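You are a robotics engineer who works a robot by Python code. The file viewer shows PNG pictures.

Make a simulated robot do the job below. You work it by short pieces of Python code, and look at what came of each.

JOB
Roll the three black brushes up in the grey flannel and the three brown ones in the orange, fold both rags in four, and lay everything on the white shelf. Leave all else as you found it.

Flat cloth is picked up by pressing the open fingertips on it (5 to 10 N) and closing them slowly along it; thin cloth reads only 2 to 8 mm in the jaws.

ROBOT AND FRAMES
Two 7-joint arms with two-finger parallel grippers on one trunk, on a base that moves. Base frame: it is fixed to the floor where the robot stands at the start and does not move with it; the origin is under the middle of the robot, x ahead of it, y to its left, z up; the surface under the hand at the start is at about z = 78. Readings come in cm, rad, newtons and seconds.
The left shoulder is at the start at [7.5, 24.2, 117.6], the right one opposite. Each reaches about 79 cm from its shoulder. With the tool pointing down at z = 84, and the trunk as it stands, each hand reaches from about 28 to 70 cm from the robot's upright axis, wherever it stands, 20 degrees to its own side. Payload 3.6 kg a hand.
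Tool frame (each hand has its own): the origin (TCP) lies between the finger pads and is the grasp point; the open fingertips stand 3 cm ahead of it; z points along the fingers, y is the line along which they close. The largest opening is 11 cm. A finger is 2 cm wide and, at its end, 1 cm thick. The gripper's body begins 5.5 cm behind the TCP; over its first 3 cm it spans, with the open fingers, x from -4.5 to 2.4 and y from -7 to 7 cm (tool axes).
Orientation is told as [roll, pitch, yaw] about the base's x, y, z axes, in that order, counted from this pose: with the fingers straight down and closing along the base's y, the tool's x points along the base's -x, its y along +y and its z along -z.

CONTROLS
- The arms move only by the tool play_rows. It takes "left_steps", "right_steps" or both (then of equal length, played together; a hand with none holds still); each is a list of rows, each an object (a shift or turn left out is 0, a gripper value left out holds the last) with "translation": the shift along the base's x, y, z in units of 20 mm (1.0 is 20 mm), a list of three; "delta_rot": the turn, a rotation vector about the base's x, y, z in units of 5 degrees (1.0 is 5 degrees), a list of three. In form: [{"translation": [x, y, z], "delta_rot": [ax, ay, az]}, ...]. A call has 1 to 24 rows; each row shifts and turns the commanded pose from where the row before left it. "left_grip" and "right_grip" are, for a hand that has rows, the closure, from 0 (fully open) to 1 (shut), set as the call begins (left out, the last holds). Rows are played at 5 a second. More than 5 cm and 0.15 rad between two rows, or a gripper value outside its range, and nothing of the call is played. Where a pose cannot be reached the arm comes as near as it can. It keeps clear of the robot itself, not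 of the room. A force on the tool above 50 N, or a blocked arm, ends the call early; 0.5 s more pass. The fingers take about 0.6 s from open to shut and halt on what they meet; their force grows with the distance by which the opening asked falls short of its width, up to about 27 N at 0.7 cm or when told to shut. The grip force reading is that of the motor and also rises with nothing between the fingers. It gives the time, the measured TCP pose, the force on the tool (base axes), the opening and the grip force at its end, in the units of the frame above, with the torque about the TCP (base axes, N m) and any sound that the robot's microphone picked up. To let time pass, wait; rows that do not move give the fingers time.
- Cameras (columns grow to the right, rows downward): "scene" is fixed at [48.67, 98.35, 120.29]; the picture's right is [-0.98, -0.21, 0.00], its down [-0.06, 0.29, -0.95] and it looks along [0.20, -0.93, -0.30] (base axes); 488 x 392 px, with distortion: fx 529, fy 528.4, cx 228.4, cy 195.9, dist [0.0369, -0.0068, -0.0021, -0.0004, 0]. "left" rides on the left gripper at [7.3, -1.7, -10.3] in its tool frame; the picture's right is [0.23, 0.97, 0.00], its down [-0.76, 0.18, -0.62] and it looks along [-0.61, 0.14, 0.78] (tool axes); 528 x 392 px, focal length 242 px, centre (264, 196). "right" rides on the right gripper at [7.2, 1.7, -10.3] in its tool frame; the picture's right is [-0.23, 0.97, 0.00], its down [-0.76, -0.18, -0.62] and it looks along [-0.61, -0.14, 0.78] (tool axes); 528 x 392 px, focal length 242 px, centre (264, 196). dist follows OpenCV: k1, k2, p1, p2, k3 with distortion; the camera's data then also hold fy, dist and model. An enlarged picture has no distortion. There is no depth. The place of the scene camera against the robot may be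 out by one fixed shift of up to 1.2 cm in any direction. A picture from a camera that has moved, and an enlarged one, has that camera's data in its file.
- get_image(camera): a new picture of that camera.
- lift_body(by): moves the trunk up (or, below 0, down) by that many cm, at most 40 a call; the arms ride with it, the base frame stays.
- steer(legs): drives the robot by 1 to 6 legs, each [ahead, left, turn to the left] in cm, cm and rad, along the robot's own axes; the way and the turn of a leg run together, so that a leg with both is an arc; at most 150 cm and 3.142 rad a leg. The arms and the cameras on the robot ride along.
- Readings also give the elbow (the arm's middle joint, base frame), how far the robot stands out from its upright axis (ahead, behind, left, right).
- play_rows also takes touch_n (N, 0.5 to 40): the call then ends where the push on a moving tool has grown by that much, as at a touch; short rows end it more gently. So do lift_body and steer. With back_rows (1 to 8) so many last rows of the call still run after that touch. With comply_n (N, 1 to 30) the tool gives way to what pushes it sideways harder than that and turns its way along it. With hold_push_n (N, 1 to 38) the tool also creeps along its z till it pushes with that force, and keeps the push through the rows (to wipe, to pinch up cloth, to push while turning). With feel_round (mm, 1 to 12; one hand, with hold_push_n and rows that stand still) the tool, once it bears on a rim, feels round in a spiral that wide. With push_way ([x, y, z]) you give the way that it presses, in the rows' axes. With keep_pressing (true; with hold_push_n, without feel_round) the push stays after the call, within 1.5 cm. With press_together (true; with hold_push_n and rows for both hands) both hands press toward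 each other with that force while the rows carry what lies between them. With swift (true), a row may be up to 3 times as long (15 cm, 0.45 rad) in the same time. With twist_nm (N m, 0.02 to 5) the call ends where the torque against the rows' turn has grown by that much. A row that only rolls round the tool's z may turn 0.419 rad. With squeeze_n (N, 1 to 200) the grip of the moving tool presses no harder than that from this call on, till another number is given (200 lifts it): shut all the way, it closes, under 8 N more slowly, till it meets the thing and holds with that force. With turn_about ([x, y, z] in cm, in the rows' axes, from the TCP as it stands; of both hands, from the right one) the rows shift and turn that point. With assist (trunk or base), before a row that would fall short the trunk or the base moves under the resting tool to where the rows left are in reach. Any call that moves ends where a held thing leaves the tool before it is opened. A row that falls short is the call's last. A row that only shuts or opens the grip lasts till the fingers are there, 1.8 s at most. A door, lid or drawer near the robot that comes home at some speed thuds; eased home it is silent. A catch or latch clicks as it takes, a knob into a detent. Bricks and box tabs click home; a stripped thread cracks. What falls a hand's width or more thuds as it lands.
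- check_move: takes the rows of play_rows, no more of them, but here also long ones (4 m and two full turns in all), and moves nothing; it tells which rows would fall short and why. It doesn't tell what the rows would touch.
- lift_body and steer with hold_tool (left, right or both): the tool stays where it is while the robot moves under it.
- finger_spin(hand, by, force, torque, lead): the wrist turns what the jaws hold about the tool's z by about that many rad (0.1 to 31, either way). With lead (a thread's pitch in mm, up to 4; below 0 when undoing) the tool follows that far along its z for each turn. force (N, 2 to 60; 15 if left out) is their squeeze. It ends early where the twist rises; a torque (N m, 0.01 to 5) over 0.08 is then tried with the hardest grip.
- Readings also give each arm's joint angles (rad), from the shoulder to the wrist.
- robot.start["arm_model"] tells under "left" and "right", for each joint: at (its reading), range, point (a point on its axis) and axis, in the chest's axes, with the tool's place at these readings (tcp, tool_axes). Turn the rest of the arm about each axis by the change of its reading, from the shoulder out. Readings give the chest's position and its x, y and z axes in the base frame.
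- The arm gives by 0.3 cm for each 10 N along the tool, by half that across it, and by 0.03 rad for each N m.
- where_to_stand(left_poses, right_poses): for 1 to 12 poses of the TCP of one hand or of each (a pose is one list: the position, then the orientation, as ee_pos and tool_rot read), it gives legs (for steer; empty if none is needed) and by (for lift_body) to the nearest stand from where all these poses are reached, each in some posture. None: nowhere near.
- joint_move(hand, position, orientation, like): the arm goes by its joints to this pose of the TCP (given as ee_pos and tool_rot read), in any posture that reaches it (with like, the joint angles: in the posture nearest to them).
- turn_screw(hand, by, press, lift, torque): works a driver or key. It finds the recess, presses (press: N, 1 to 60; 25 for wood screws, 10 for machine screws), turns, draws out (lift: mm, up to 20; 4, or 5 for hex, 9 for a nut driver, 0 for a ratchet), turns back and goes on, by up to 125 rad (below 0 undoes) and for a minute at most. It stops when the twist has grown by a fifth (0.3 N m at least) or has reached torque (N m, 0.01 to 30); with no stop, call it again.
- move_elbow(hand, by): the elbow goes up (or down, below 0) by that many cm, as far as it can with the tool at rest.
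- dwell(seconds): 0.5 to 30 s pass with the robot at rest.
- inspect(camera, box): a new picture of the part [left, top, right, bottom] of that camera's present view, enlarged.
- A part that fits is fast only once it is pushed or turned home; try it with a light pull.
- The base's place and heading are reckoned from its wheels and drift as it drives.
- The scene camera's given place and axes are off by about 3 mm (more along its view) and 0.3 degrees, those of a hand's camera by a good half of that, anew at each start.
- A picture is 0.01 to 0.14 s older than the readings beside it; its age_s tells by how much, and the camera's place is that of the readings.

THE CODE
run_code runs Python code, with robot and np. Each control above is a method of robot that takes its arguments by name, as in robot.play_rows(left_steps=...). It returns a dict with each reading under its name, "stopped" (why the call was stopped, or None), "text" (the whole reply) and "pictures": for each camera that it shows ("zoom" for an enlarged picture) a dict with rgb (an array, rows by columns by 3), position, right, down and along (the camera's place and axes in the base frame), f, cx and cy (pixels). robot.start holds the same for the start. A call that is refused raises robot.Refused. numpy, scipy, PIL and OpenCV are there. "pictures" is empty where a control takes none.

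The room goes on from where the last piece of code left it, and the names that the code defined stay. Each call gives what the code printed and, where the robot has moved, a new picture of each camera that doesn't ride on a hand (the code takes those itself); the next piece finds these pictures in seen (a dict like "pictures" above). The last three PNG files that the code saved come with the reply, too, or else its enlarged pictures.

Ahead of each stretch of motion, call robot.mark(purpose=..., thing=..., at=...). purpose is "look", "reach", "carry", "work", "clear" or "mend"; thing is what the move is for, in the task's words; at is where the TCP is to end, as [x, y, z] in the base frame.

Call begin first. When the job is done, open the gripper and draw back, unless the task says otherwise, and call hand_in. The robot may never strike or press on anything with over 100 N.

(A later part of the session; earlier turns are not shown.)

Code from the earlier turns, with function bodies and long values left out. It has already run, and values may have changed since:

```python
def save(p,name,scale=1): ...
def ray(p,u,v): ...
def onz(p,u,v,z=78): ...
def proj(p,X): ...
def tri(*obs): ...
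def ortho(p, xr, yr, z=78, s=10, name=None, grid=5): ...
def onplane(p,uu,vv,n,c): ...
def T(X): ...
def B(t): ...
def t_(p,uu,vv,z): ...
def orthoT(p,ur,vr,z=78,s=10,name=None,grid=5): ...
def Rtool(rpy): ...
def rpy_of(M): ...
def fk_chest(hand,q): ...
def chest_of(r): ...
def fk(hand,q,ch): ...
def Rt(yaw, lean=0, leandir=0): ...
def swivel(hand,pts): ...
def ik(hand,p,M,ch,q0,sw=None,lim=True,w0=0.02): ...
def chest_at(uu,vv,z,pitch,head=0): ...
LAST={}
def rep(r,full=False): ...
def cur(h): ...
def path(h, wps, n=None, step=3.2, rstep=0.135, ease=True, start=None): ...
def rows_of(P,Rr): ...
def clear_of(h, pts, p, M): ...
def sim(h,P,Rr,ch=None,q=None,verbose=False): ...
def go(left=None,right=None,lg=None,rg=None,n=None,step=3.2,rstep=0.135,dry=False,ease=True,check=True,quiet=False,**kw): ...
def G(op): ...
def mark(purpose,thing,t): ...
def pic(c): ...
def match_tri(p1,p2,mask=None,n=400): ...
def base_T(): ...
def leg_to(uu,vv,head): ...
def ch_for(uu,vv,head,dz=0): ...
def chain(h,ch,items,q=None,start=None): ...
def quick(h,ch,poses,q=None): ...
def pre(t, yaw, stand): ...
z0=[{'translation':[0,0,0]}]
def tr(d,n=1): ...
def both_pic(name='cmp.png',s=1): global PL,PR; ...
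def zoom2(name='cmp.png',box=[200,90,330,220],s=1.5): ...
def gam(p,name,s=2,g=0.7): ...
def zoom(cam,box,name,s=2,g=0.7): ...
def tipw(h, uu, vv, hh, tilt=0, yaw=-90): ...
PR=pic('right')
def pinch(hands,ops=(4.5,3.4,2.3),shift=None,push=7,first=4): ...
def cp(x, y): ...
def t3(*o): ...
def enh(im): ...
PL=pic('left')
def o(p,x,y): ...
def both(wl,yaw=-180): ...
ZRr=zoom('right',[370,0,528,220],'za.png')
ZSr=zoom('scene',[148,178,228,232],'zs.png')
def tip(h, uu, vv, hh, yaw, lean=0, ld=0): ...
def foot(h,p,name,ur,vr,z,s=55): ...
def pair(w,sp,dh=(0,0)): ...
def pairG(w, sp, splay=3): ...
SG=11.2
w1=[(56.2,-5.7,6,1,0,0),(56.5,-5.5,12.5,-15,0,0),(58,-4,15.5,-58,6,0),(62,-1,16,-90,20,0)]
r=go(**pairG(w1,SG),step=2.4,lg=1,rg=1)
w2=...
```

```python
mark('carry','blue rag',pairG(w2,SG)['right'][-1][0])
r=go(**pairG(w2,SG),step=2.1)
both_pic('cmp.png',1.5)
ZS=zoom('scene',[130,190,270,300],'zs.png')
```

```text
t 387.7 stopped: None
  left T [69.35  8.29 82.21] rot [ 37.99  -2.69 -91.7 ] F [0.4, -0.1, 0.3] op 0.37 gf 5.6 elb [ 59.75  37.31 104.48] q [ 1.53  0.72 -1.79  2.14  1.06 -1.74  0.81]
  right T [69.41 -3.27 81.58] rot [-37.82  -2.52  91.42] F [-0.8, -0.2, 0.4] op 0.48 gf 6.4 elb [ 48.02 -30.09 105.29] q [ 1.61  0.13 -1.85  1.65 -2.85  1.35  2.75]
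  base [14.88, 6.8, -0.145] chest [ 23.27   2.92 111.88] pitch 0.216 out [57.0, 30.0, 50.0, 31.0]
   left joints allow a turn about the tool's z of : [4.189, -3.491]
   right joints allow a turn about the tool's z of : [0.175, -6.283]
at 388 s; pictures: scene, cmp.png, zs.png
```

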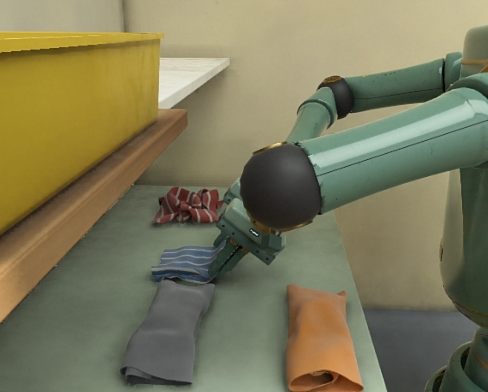

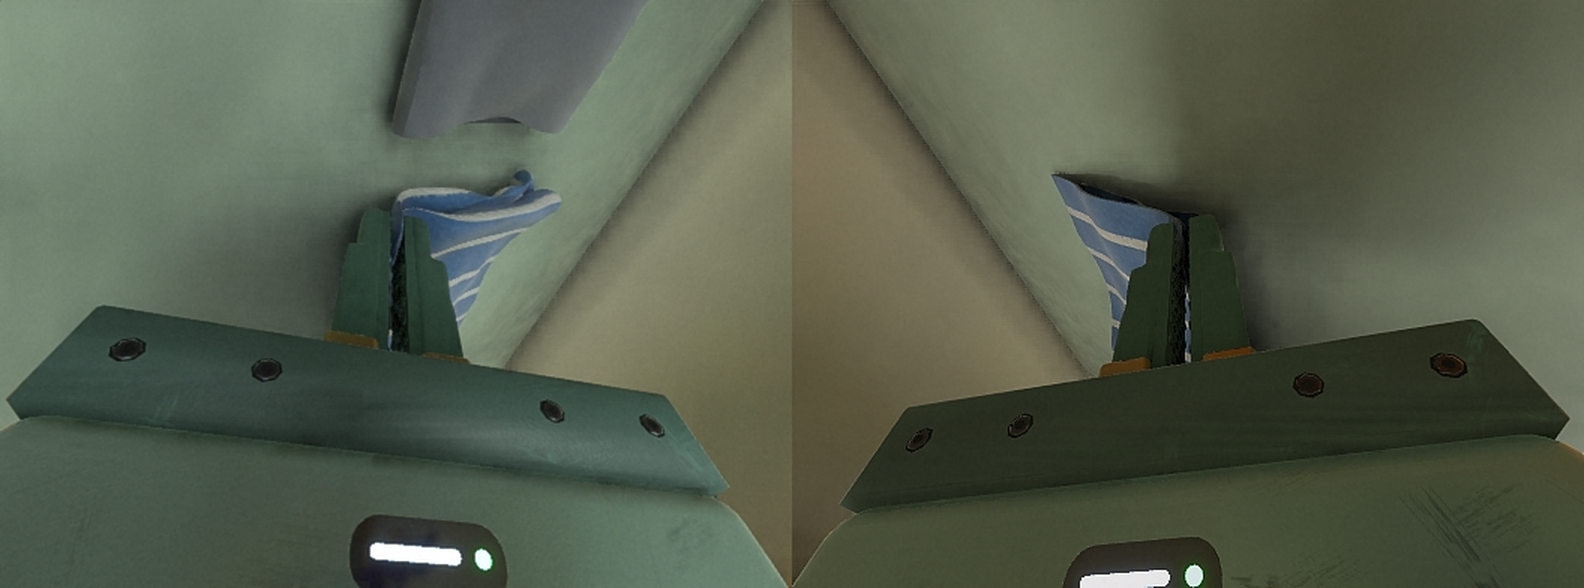

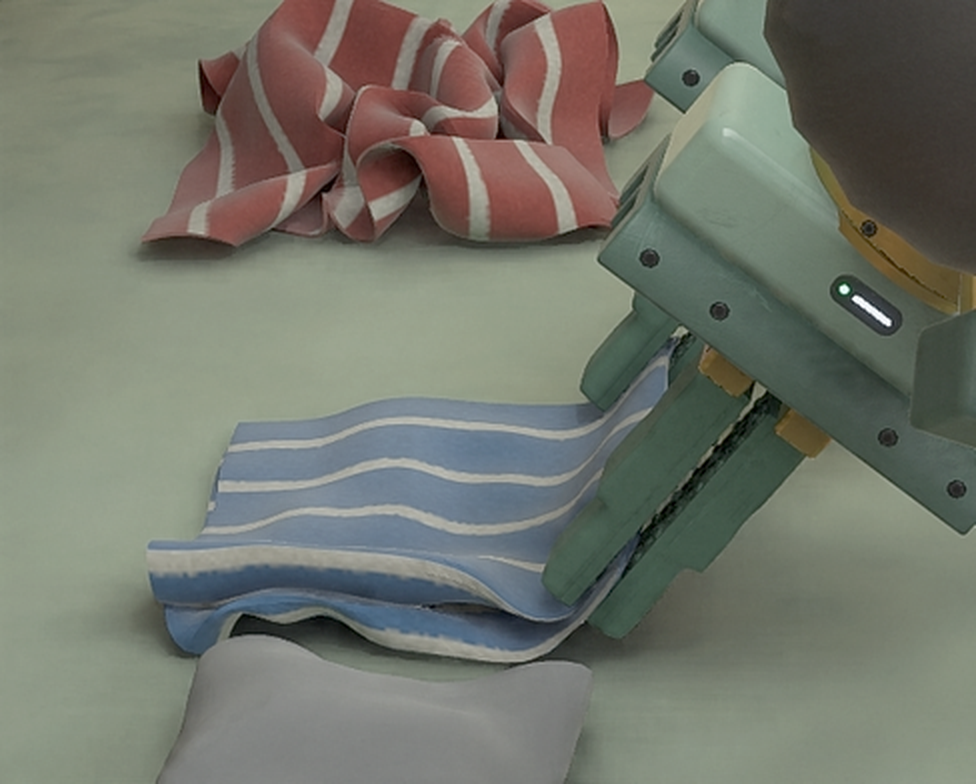

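```python
w3=[(71.0,2.5,1.5,-90,37,0),(68,2.5,2.0,-90,33,0),(65.5,2.5,4.5,-90,22,0)]
mark('clear','blue rag',pairG(w3,SG)['right'][-1][0])
r=go(**pairG(w3,SG),n=7,lg=G(1.7),rg=G(1.7))
both_pic('cmp.png',1.5)
ZS=zoom('scene',[130,190,270,300],'zs.png')
print('F tip',t3(o(ZRr,558,700),o(ZSr,932,327)))
print('E tip',t3(o(ZRr,707,371),o(ZSr,768,453)))
print('C near end',t3(o(ZRr,588,240),o(ZSr,862,595)))
print('E stripe1 at edge',t3(o(ZRr,805,287),o(ZSr,693,441)))
print('E stripe2 at edge',t3(o(ZRr,972,143),o(ZSr,583,435)))
print('loop peak',t3(o(ZRr,692,712),o(ZSr,834,197)))
```

```text
t 389.6 stopped: None
  left T [64.41  8.24 85.81] rot [ 22.    -2.81 -91.3 ] F [-0.1, -0.1, 0.0] op 1.67 gf 0.0 elb [ 60.09  37.78 107.6 ] q [ 1.65  0.75 -1.71  2.23  1.51 -1.79  0.78]
  right T [64.4  -3.24 85.1 ] rot [-22.12  -2.81  91.25] F [-0.3, -0.4, 0.1] op 1.67 gf 0.2 elb [ 48.21 -31.22 108.3 ] q [ 1.7   0.16 -1.76  1.76 -2.51  1.5   2.57]
  base [14.88, 6.8, -0.145] chest [ 23.27   2.92 111.88] pitch 0.216 out [53.0, 30.0, 50.0, 32.0]
   left joints allow a turn about the tool's z of : [3.665, -2.094]
   right joints allow a turn about the tool's z of : [0.698, -6.109]
F tip (array([ 73.28, -33.5 ,  79.52]), [0.05, 0.05])
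E tip (array([ 75.45, -24.11,  79.94]), [0.03, 0.03])
C near end (array([ 73.35, -21.32,  78.17]), [0.01, 0.01])
E stripe1 at edge (array([ 76.64, -22.45,  80.69]), [0.05, 0.05])
E stripe2 at edge (array([ 78.36, -20.26,  81.48]), [0.07, 0.07])
loop peak (array([ 75.05, -31.59,  82.81]), [0.06, 0.06])
at 390 s; pictures: scene, cmp.png, zs.png
```

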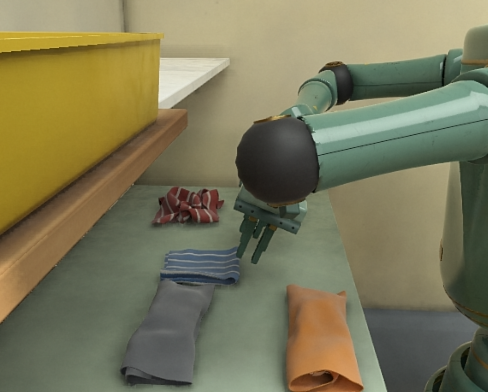

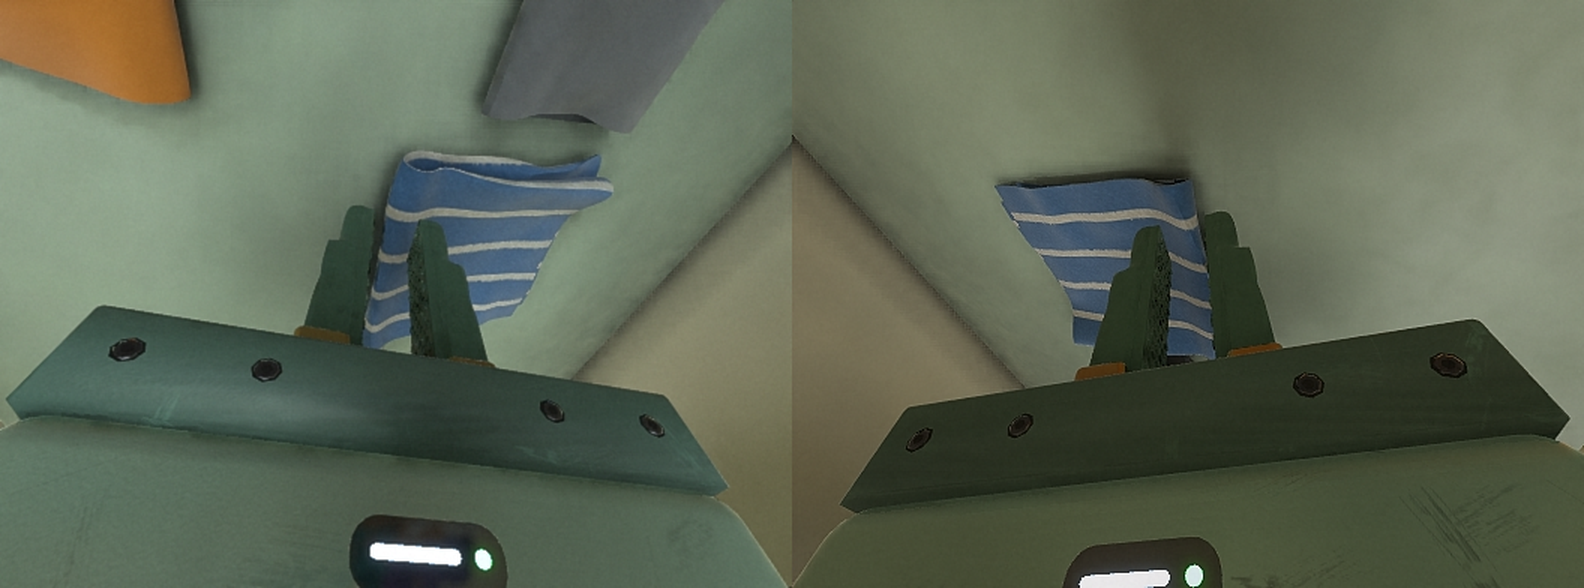

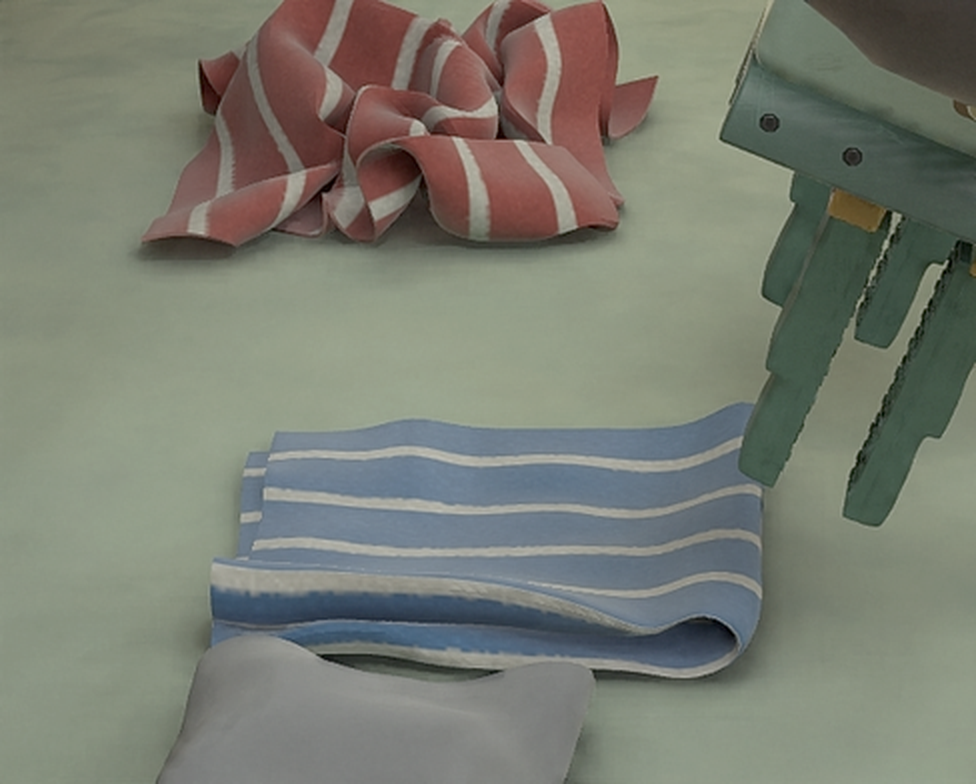

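```python
Lw=[tip('left',62,9.5,6,-120,10,0),tip('left',58,10,7,-160,0,0)]
Rw=[tip('right',67,-10,5.5,-250,18,0),tip('right',73,-20,5.0,-220,13,0),tip('right',77.2,-25.4,4.3,-205,12,0)]
go(left=Lw,right=Rw,dry=True)
go(right=Rw+[tip('right',77.2,-25.4,1.7,-205,12,0),tip('right',72,-15.5,1.2,-205,4,0)],left=Lw,dry=True)
mark('reach','red rag',Rw[-1][0])
r=go(left=Lw,right=Rw,rg=G(0.3),lg=G(0.3))
both_pic('cmp.png',1.5)
foot('right',PR,'o2.png',(68,90),(-40,-14),79.8,s=36)
```

```text
rows 11
left sim: err 0.00 shelf 7.1 wall 57.4 end q [ 1.67  0.79 -1.59  2.25  2.04 -1.87 -0.46] elb [ 59.73  38.87 108.66] sw 89
right sim: err 0.00 shelf 2.7 wall 11.6 end q [ 1.79  0.31 -1.87  1.07 -1.9   1.32  0.57] elb [ 46.45 -35.55 110.73] sw 105
check: every row is in reach
rows 14
left sim: err 0.00 shelf 7.1 wall 57.4 end q [ 1.67  0.79 -1.59  2.25  2.04 -1.87 -0.46] elb [ 59.74  38.87 108.7 ] sw 89
right sim: err 0.00 shelf 2.6 wall 11.6 end q [ 1.76  0.17 -1.9   1.19 -1.92  1.42  0.78] elb [ 48.13 -31.69 109.77] sw 106
check: every row is in reach
t 392.2 stopped: None
  left T [58.04  9.99 88.56] rot [   0.11    0.29 -159.88] F [0.0, -0.5, 0.1] op 0.34 gf 0.0 elb [ 59.72  38.81 108.99] q [ 1.69  0.79 -1.61  2.26  2.04 -1.86 -0.46]
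  right T [ 76.62 -25.38  85.08] rot [ -4.98  10.89 154.61] F [-0.3, 0.1, 0.1] op 0.31 gf 0.1 elb [ 46.49 -35.43 111.1 ] q [ 1.8   0.3  -1.9   1.07 -1.87  1.31  0.58]
  base [14.88, 6.8, -0.145] chest [ 23.27   2.92 111.91] pitch 0.215 out [74.0, 30.0, 51.0, 38.0]
   left joints allow a turn about the tool's z of : [2.967, -3.665]
   right joints allow a turn about the tool's z of : [2.443, -3.491]
at 392 s; pictures: scene, cmp.png, o2.png
```

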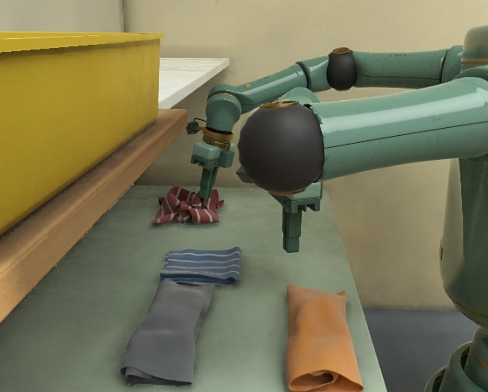

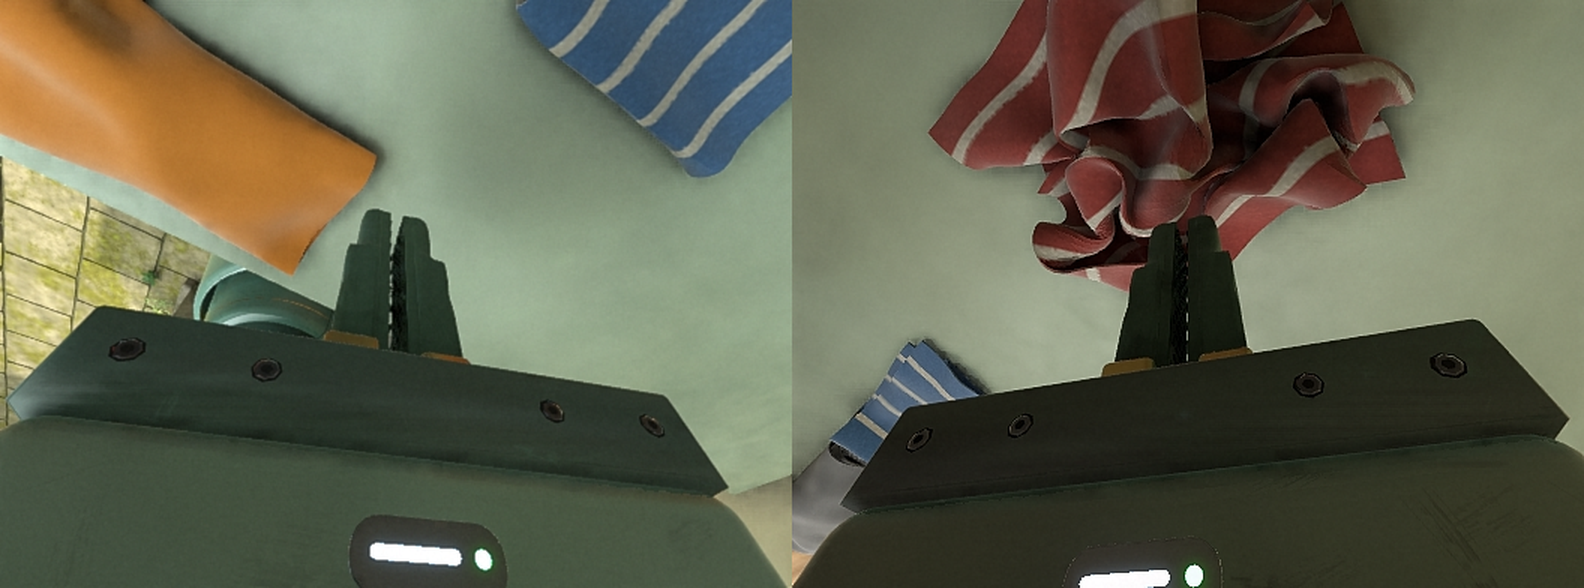

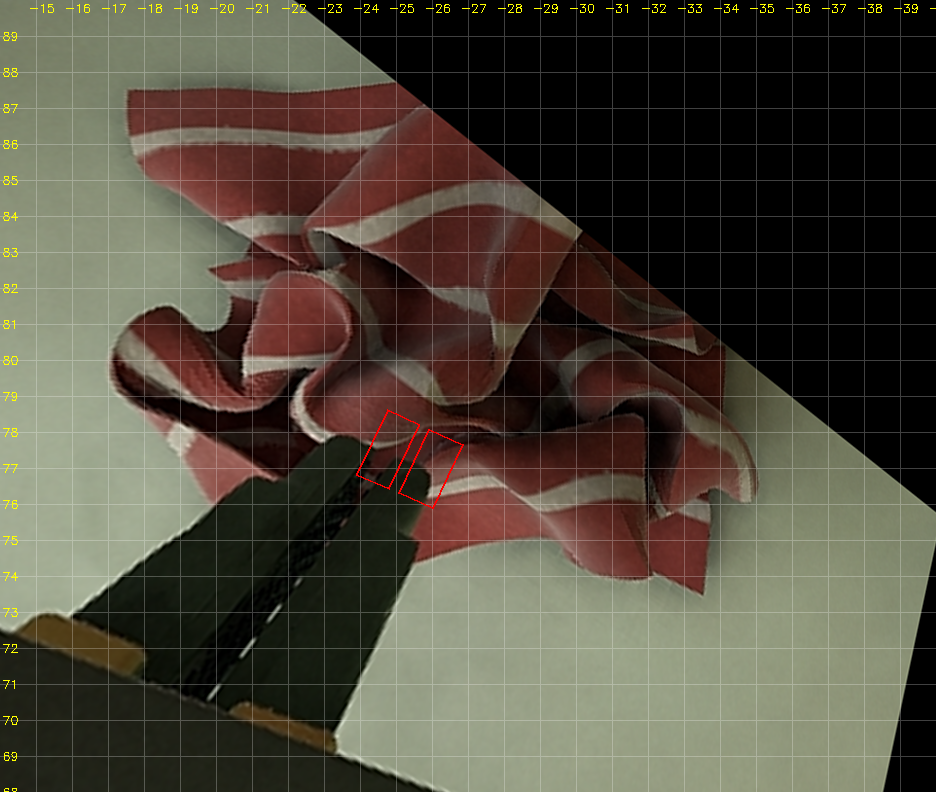

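```python
Rw=[tip('right',76.6,-26.0,3.0,-205,12,0),tip('right',76.5,-25.9,1.65,-205,11,0),tip('right',76.0,-23,1.55,-205,9,0),tip('right',74,-19,1.3,-205,6,0),tip('right',71.6,-14.6,1.1,-205,3,0)]
go(right=Rw,dry=True,step=1.3)
mark('work','red rag',Rw[-1][0])
r=go(right=Rw,step=1.3)
both_pic('cmp.png',1.5)
foot('right',PR,'o2.png',(64,86),(-38,-10),78.0,s=34)
ZS=zoom('scene',[140,170,260,260],'zs.png')
```

```text
rows 13
right sim: err 0.00 shelf 2.7 wall 12.5 end q [ 1.78  0.15 -1.93  1.18 -1.88  1.41  0.79] elb [ 48.41 -30.95 110.12] sw 107
check: every row is in reach
t 395.2 stopped: None
  left T [58.05  9.99 88.56] rot [   0.23    0.29 -159.77] F [0.1, -0.1, 0.2] op 0.34 gf 0.0 elb [ 59.73  38.92 109.01] q [ 1.69  0.79 -1.61  2.26  2.03 -1.86 -0.46]
  right T [ 71.46 -14.66  82.01] rot [ -1.6    3.09 154.84] F [0.2, -0.3, 0.1] op 0.31 gf 0.0 elb [ 48.3  -31.2  110.21] q [ 1.78  0.16 -1.93  1.19 -1.89  1.41  0.8 ]
  base [14.88, 6.8, -0.145] chest [ 23.26   2.93 111.91] pitch 0.215 out [68.0, 30.0, 51.0, 34.0]
   right joints allow a turn about the tool's z of : [2.269, -3.84]
at 395 s; pictures: scene, cmp.png, o2.png, zs.png
```

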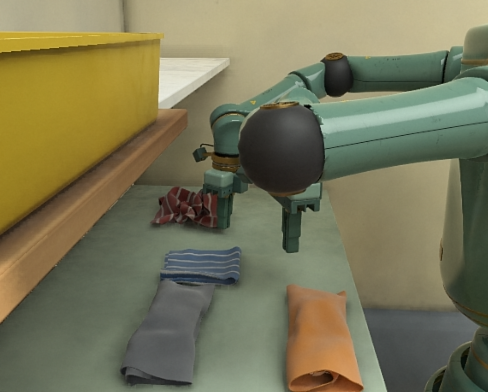

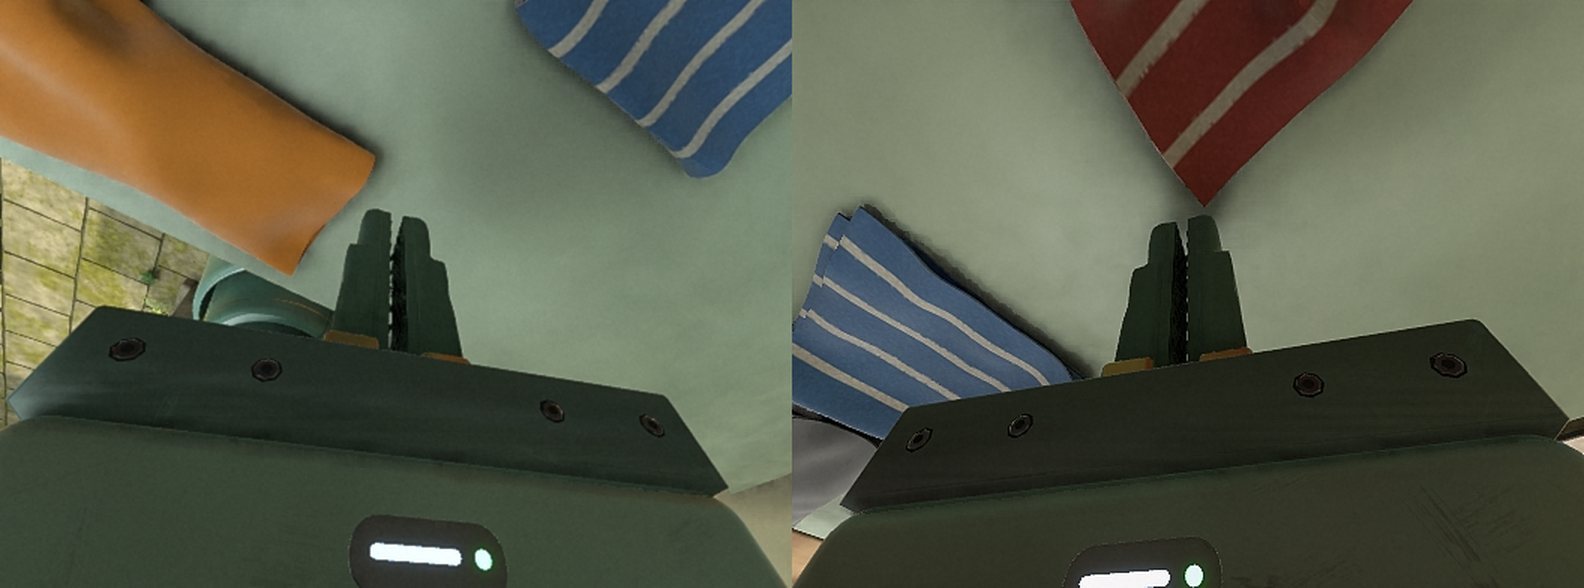

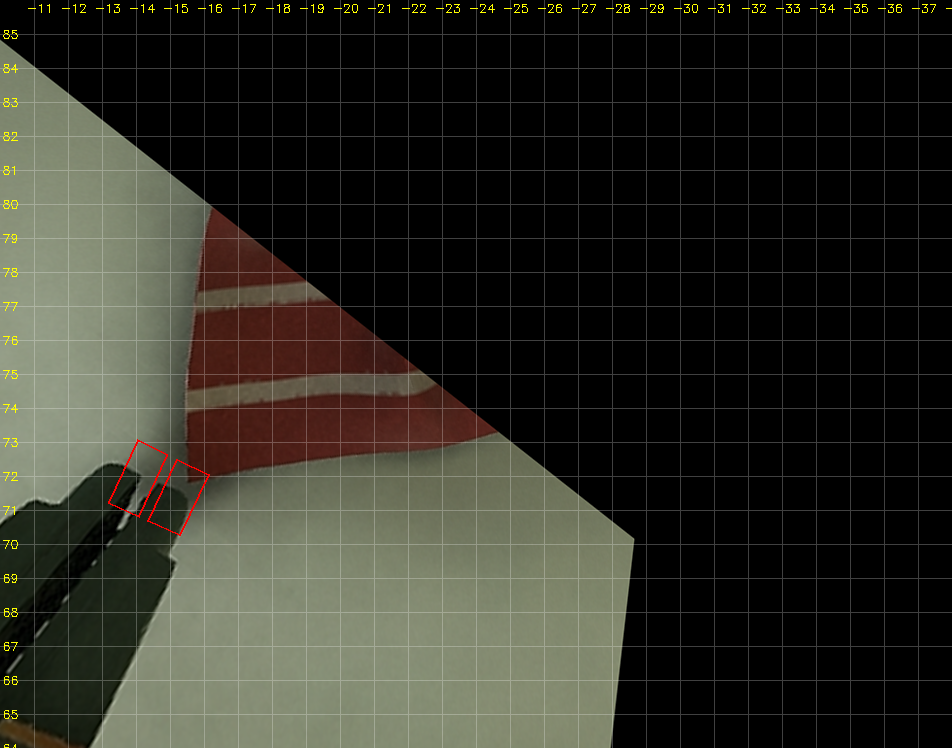

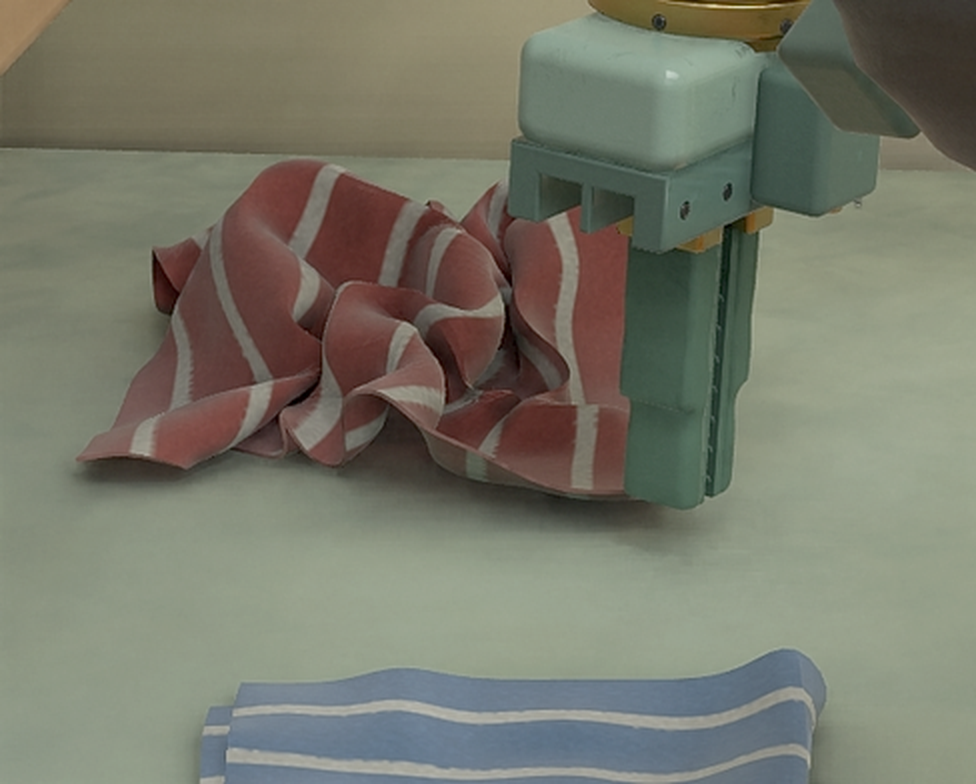

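```python
Rw=[tip('right',72.2,-15.4,1.9,-205,2,0),tip('right',73.15,-16.6,1.5,-205,2,0),tip('right',73.15,-16.65,0.25,-205,2,0)]
go(right=Rw+[tip('right',60,-7.5,0,-195,0,0)],dry=True)
mark('reach','red rag',Rw[-1][0])
r=go(right=Rw,n=5,quiet=True)
r=robot.play_rows(right_steps=z0*3,hold_push_n=5);LAST['r']=r;rep(r)
z=T(r['right_ee_pos'])[2]
mark('work','red rag',[60,-7.5,z])
r=go(right=[([66,-13,z],Rt(-200,1,0)),([60,-7.5,z],Rt(-195))],n=11,hold_push_n=5)
both_pic('cmp.png',1.5)
PS=pic('scene');orthoT(PS,(50,92),(-42,8),78.1,16,'o3.png',2)
ZS=zoom('scene',[150,170,310,280],'zs.png')
```

```text
rows 8
right sim: err 0.00 shelf 4.8 wall 16.4 end q [ 1.79  0.17 -1.95  1.66 -2.01  1.42  1.08] elb [ 48.16 -31.68 110.48] sw 106
check: every row is in reach
t 397.5 stopped: None
  left T [58.02  9.99 88.58] rot [   0.23    0.29 -159.77] F [-0.1, -0.2, 0.4] op 0.34 gf 0.1 elb [ 59.73  38.92 109.01] q [ 1.69  0.79 -1.61  2.26  2.03 -1.86 -0.46]
  right T [ 73.03 -16.65  80.69] rot [ -0.74   1.6  154.84] F [-2.0, -0.7, 6.3] op 0.34 gf 0.3 elb [ 48.53 -30.16 108.92] q [ 1.74  0.12 -1.93  1.02 -1.84  1.43  0.65]
  base [14.88, 6.8, -0.145] chest [ 23.21   2.94 111.92] pitch 0.215 out [70.0, 30.0, 51.0, 33.0]
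   left_mean force : [-0.08, -0.16, 0.37]
   right_mean force : [-0.53, -0.14, 1.38]
   right joints allow a turn about the tool's z of : [2.443, -3.665]
t 400.1 stopped: None
  left T [58.03  9.99 88.57] rot [   0.23    0.29 -159.77] F [-0.2, 0.1, 0.3] op 0.34 gf 0.0 elb [ 59.73  38.83 108.99] q [ 1.69  0.79 -1.61  2.26  2.03 -1.86 -0.46]
  right T [60.07 -7.47 80.75] rot [  0.11   0.4  165.04] F [0.7, -1.3, 5.4] op 0.31 gf 0.4 elb [ 48.13 -31.61 110.49] q [ 1.79  0.17 -1.95  1.66 -2.01  1.41  1.09]
  base [14.88, 6.8, -0.145] chest [ 23.23   2.95 111.91] pitch 0.215 out [56.0, 30.0, 51.0, 33.0]
   right joints allow a turn about the tool's z of : [2.443, -4.014]
at 400 s; pictures: scene, cmp.png, o3.png, zs.png
```

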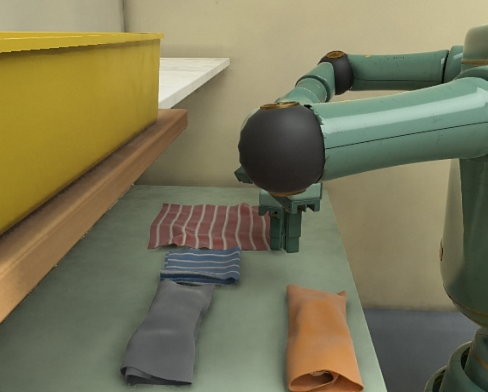

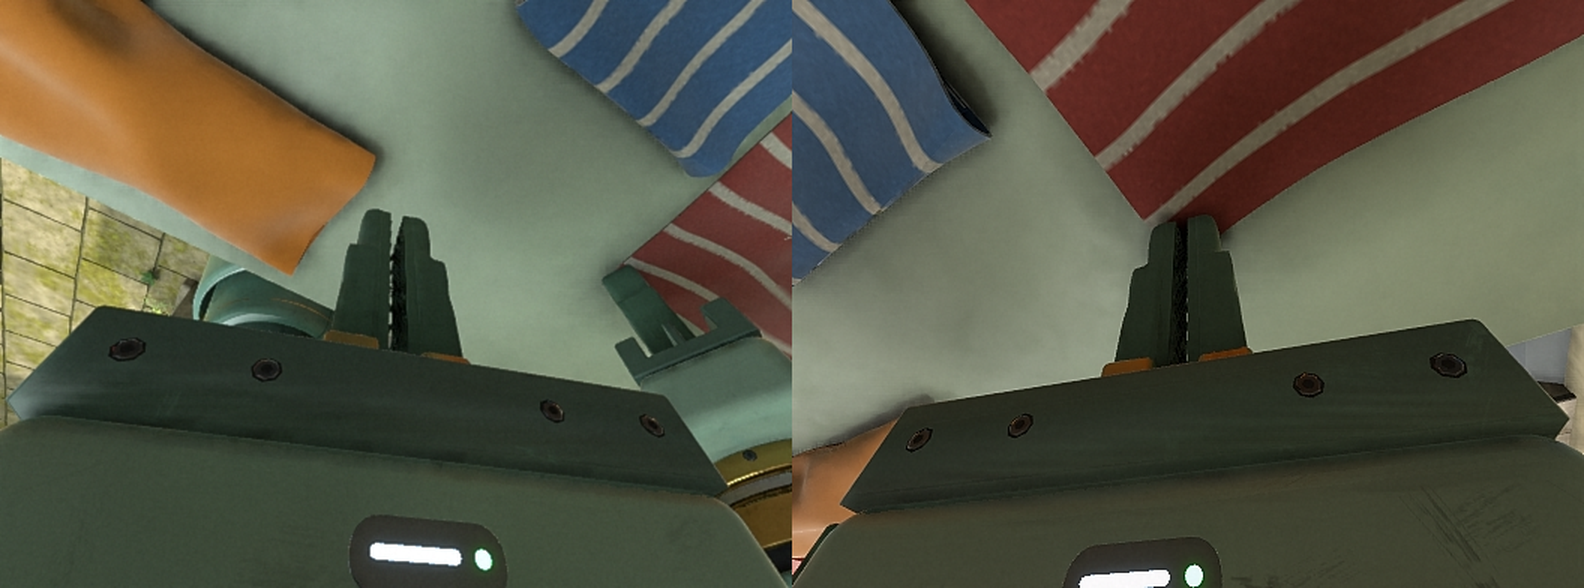

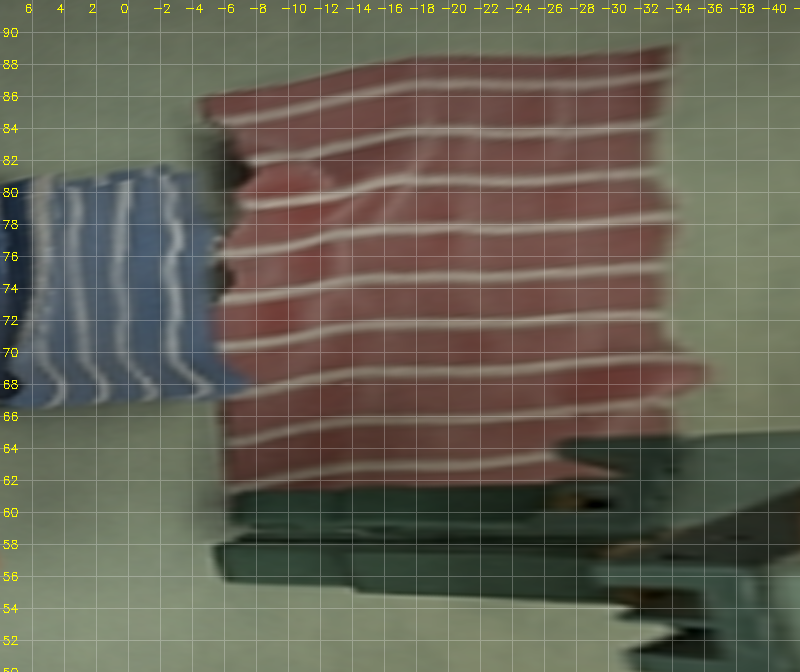

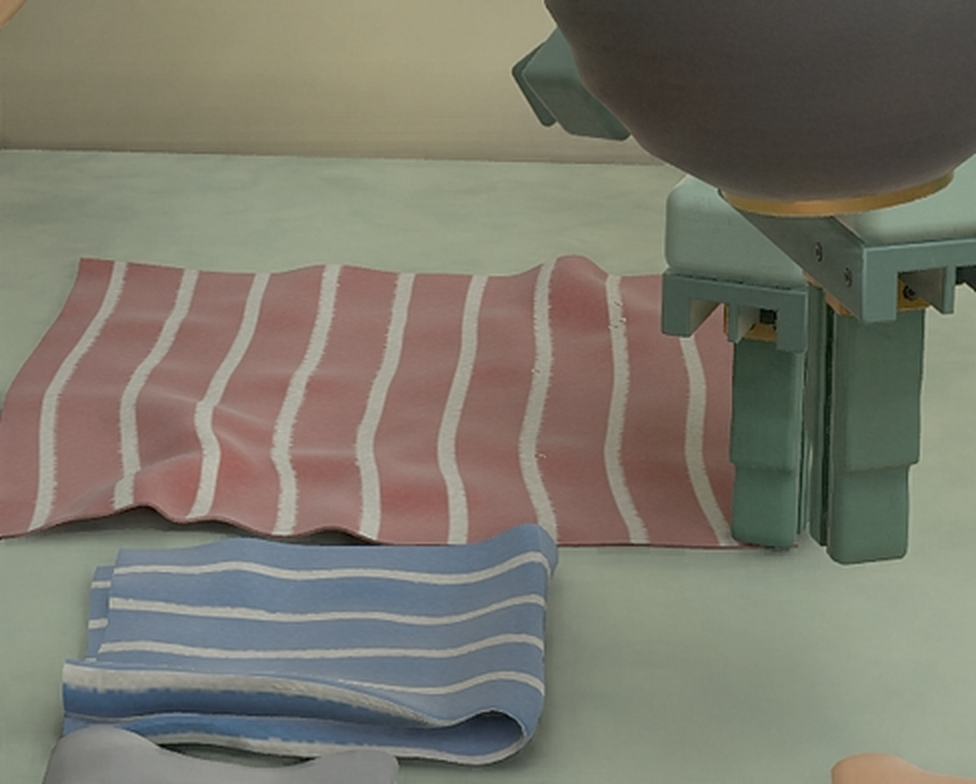

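```python
mark('reach','red rag',tip('right',61.5,-29.3,3,-176)[0])
r=go(right=[tip('right',60.1,-8.0,1.0,-194)],n=2,quiet=True)
Rw=[tip('right',60.5,-13,3,-190),tip('right',61.3,-29.3,3,-177)]
Lw=[tip('left',58.3,5.5,5.5,-163),tip('left',59.8,-10.3,3,-170)]
go(left=Lw,right=Rw,dry=True)
r=go(left=Lw,right=Rw,lg=G(5.4),rg=G(5.4))
both_pic('cmp.png',1.5)
foot('left',PL,'o1.png',(55,69),(-18,-2),78.4,s=50)
foot('right',PR,'o2.png',(55,69),(-37,-21),77.85,s=50)
```

```text
rows 8
left sim: err 0.00 shelf 5.7 wall 37.1 end q [ 1.59  0.12 -1.59  1.57  1.96 -1.85 -0.66] elb [ 61.26  18.56 105.27] sw 84
right sim: err 0.00 shelf 9.8 wall 4.1 end q [ 1.94  0.67 -2.07  1.69 -1.88  1.37  0.27] elb [ 39.32 -44.37 114.16] sw 111
check: every row is in reach
t 403.2 stopped: None
  left T [ 59.74 -10.29  84.57] rot [  -0.29   -0.29 -170.37] F [-0.2, 0.0, 0.2] op 5.37 gf 0.1 elb [ 61.26  18.5  105.59] q [ 1.6   0.12 -1.6   1.57  1.97 -1.85 -0.67]
  right T [ 61.3  -29.33  83.88] rot [   0.11   -0.11 -177.07] F [-0.6, 0.0, 0.0] op 5.41 gf 0.1 elb [ 39.29 -44.48 113.99] q [ 1.94  0.67 -2.06  1.69 -1.89  1.38  0.27]
  base [14.88, 6.8, -0.145] chest [ 23.26   2.93 111.9 ] pitch 0.215 out [63.0, 30.0, 31.0, 49.0]
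   left joints allow a turn about the tool's z of : [2.443, -4.363]
   right joints allow a turn about the tool's z of : [2.793, -3.316]
at 403 s; pictures: scene, cmp.png, o1.png, o2.png
```

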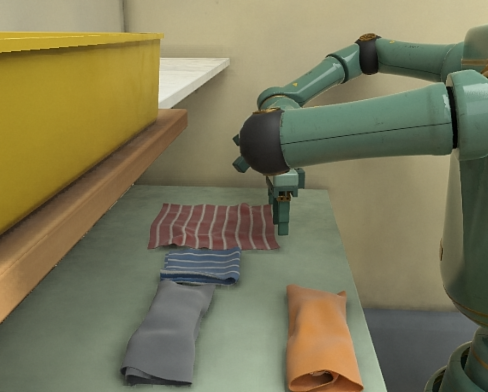

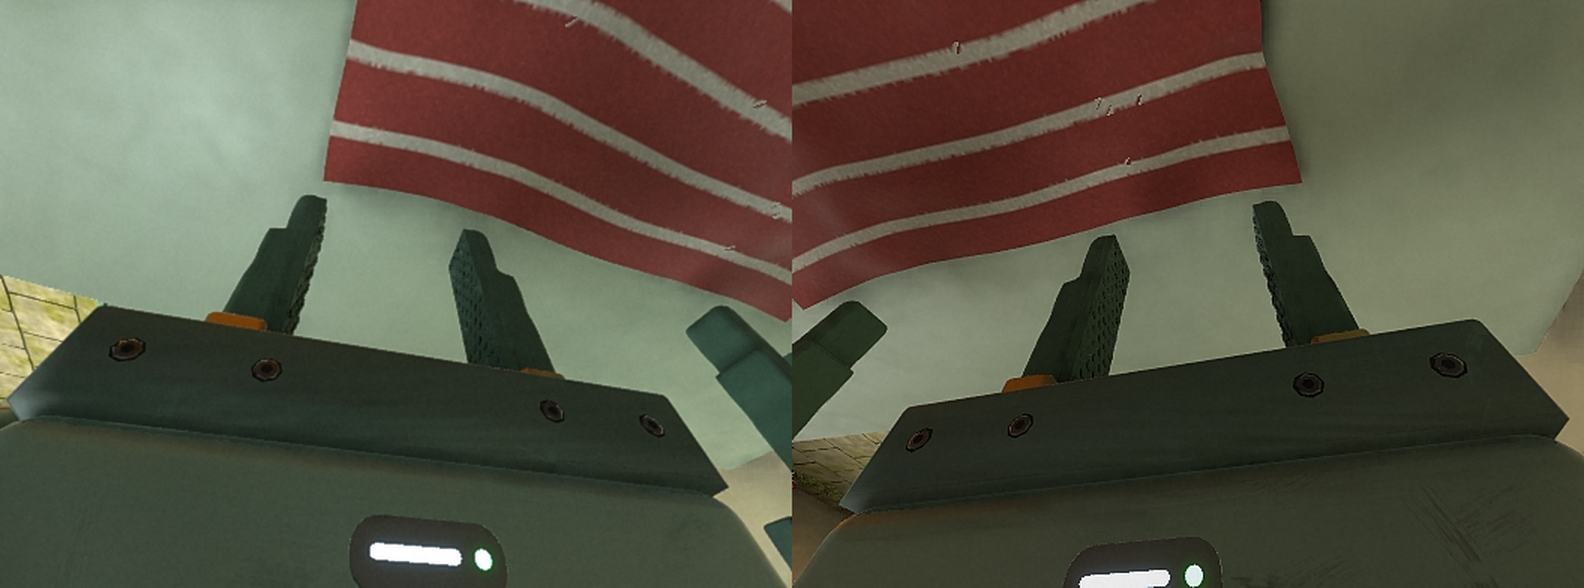

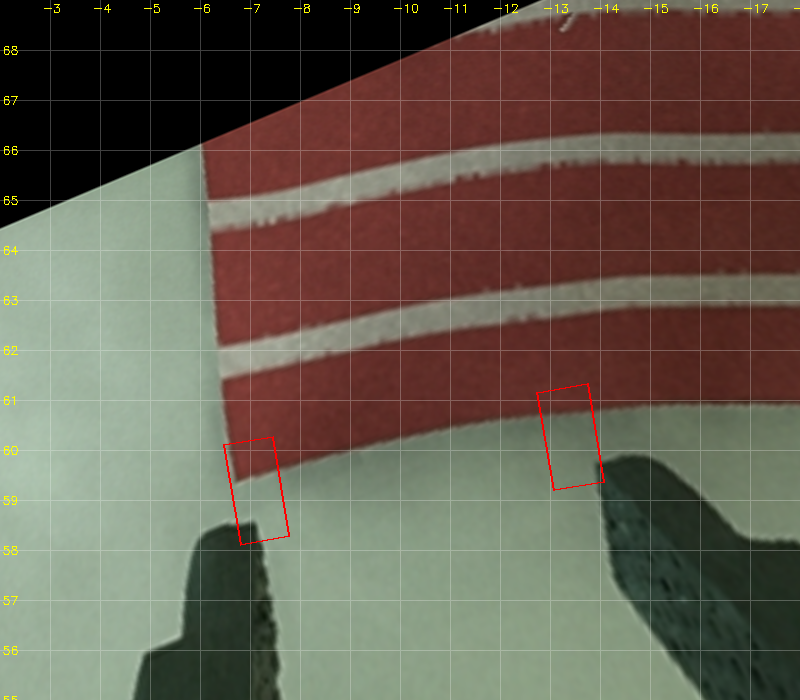

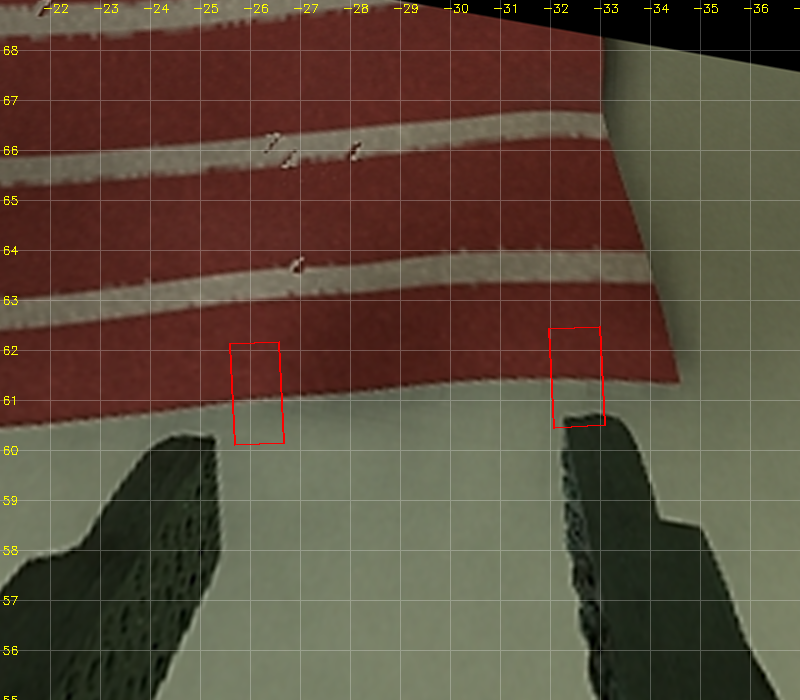

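```python
Lw=[tip('left',60.3,-10.9,1.2,-171),tip('left',60.38,-10.95,0.15,-171)]
Rw=[tip('right',61.35,-30.2,1.2,-177),tip('right',61.35,-30.35,0.15,-177)]
go(left=Lw,right=Rw,dry=True)
r=go(left=Lw,right=Rw,n=4,quiet=True)
d=np.array([0.05,-1,0])*0.37
r=pinch(['left','right'],ops=(4.5,3.4,2.3,1.3,0),shift={'left':d,'right':-d},first=3)
both_pic('cmp.png',1.5)
```

```text
rows 2
left sim: err 0.00 shelf 7.0 wall 36.4 end q [ 1.53  0.09 -1.6   1.49  1.89 -1.81 -0.74] elb [ 60.67  17.85 103.55] sw 83
right sim: err 0.00 shelf 9.8 wall 3.9 end q [ 1.87  0.67 -2.07  1.65 -1.9   1.32  0.26] elb [ 39.34 -44.51 112.38] sw 111
check: every row is in reach
pressed [('left', 81.5, [0.5, -1.0, 7.9]), ('right', 80.69, [-2.4, -1.3, 8.8])]
t 409.4 stopped: None
  left T [ 60.45 -12.83  81.56] rot [   0.      0.   -170.77] F [-1.3, 0.3, 5.7] op 0.34 gf 27.2 elb [ 60.07  15.94 103.52] q [ 1.53  0.03 -1.6   1.41  1.89 -1.81 -0.76]
  right T [ 61.34 -28.49  80.71] rot [   0.11    0.23 -176.67] F [0.2, -1.2, 4.7] op 0.0 gf 21.0 elb [ 40.07 -43.86 112.11] q [ 1.86  0.64 -2.06  1.66 -1.93  1.32  0.31]
  base [14.88, 6.79, -0.145] chest [ 23.17   2.96 111.94] pitch 0.215 out [63.0, 30.0, 30.0, 48.0]
   left_mean force : [-1.13, 0.77, 5.93]
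   right_mean force : [0.06, -0.94, 4.9]
   left joints allow a turn about the tool's z of : [2.269, -4.363]
   right joints allow a turn about the tool's z of : [3.142, -3.316]
at 409 s; pictures: scene, cmp.png
```

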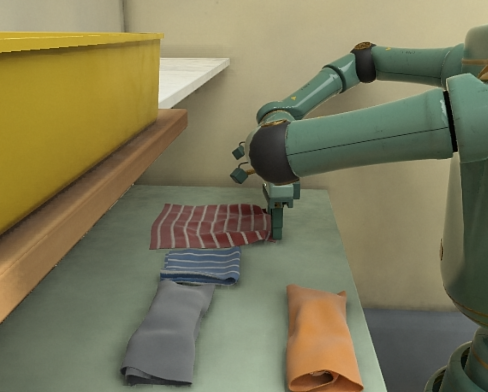

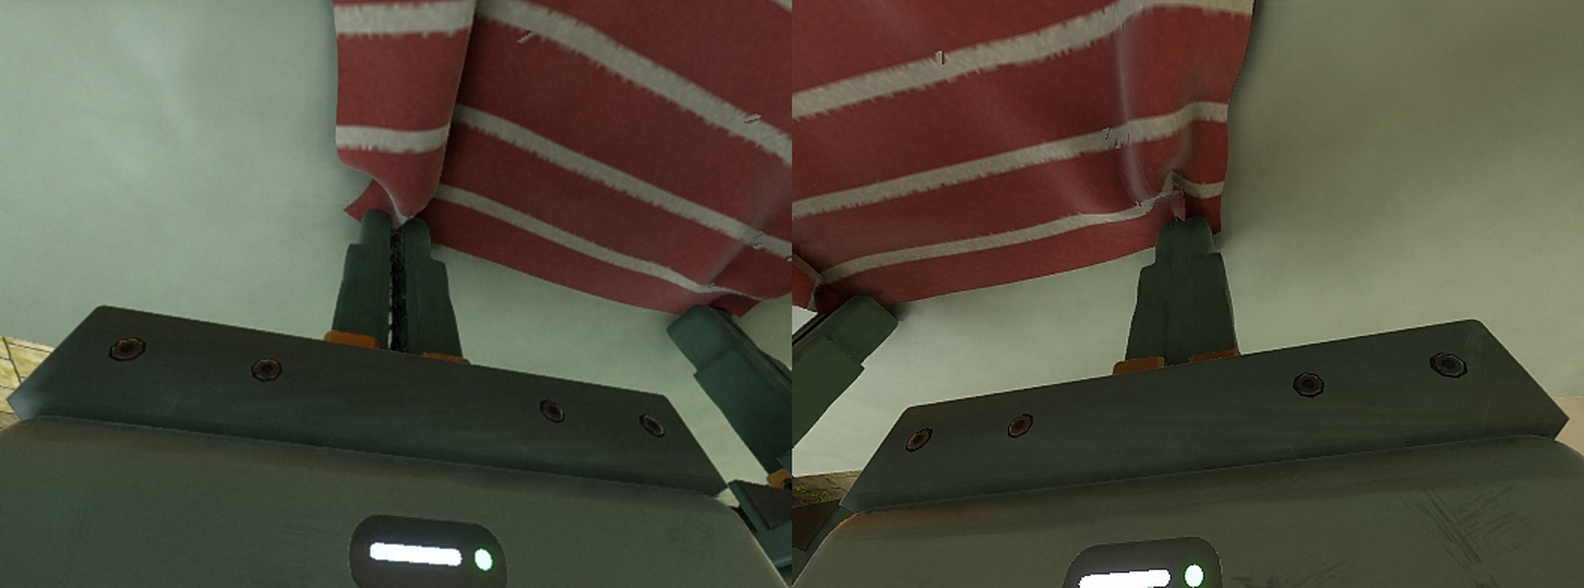

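```python
zoom('right',[215,100,315,190],'z.png',g=0.55)
foot('right',PR,'o2.png',(55,69),(-37,-21),77.85,s=50)
ZS=zoom('scene',[235,195,305,255],'zs.png')
```

```text
at 409 s; pictures: z.png, o2.png, zs.png
```

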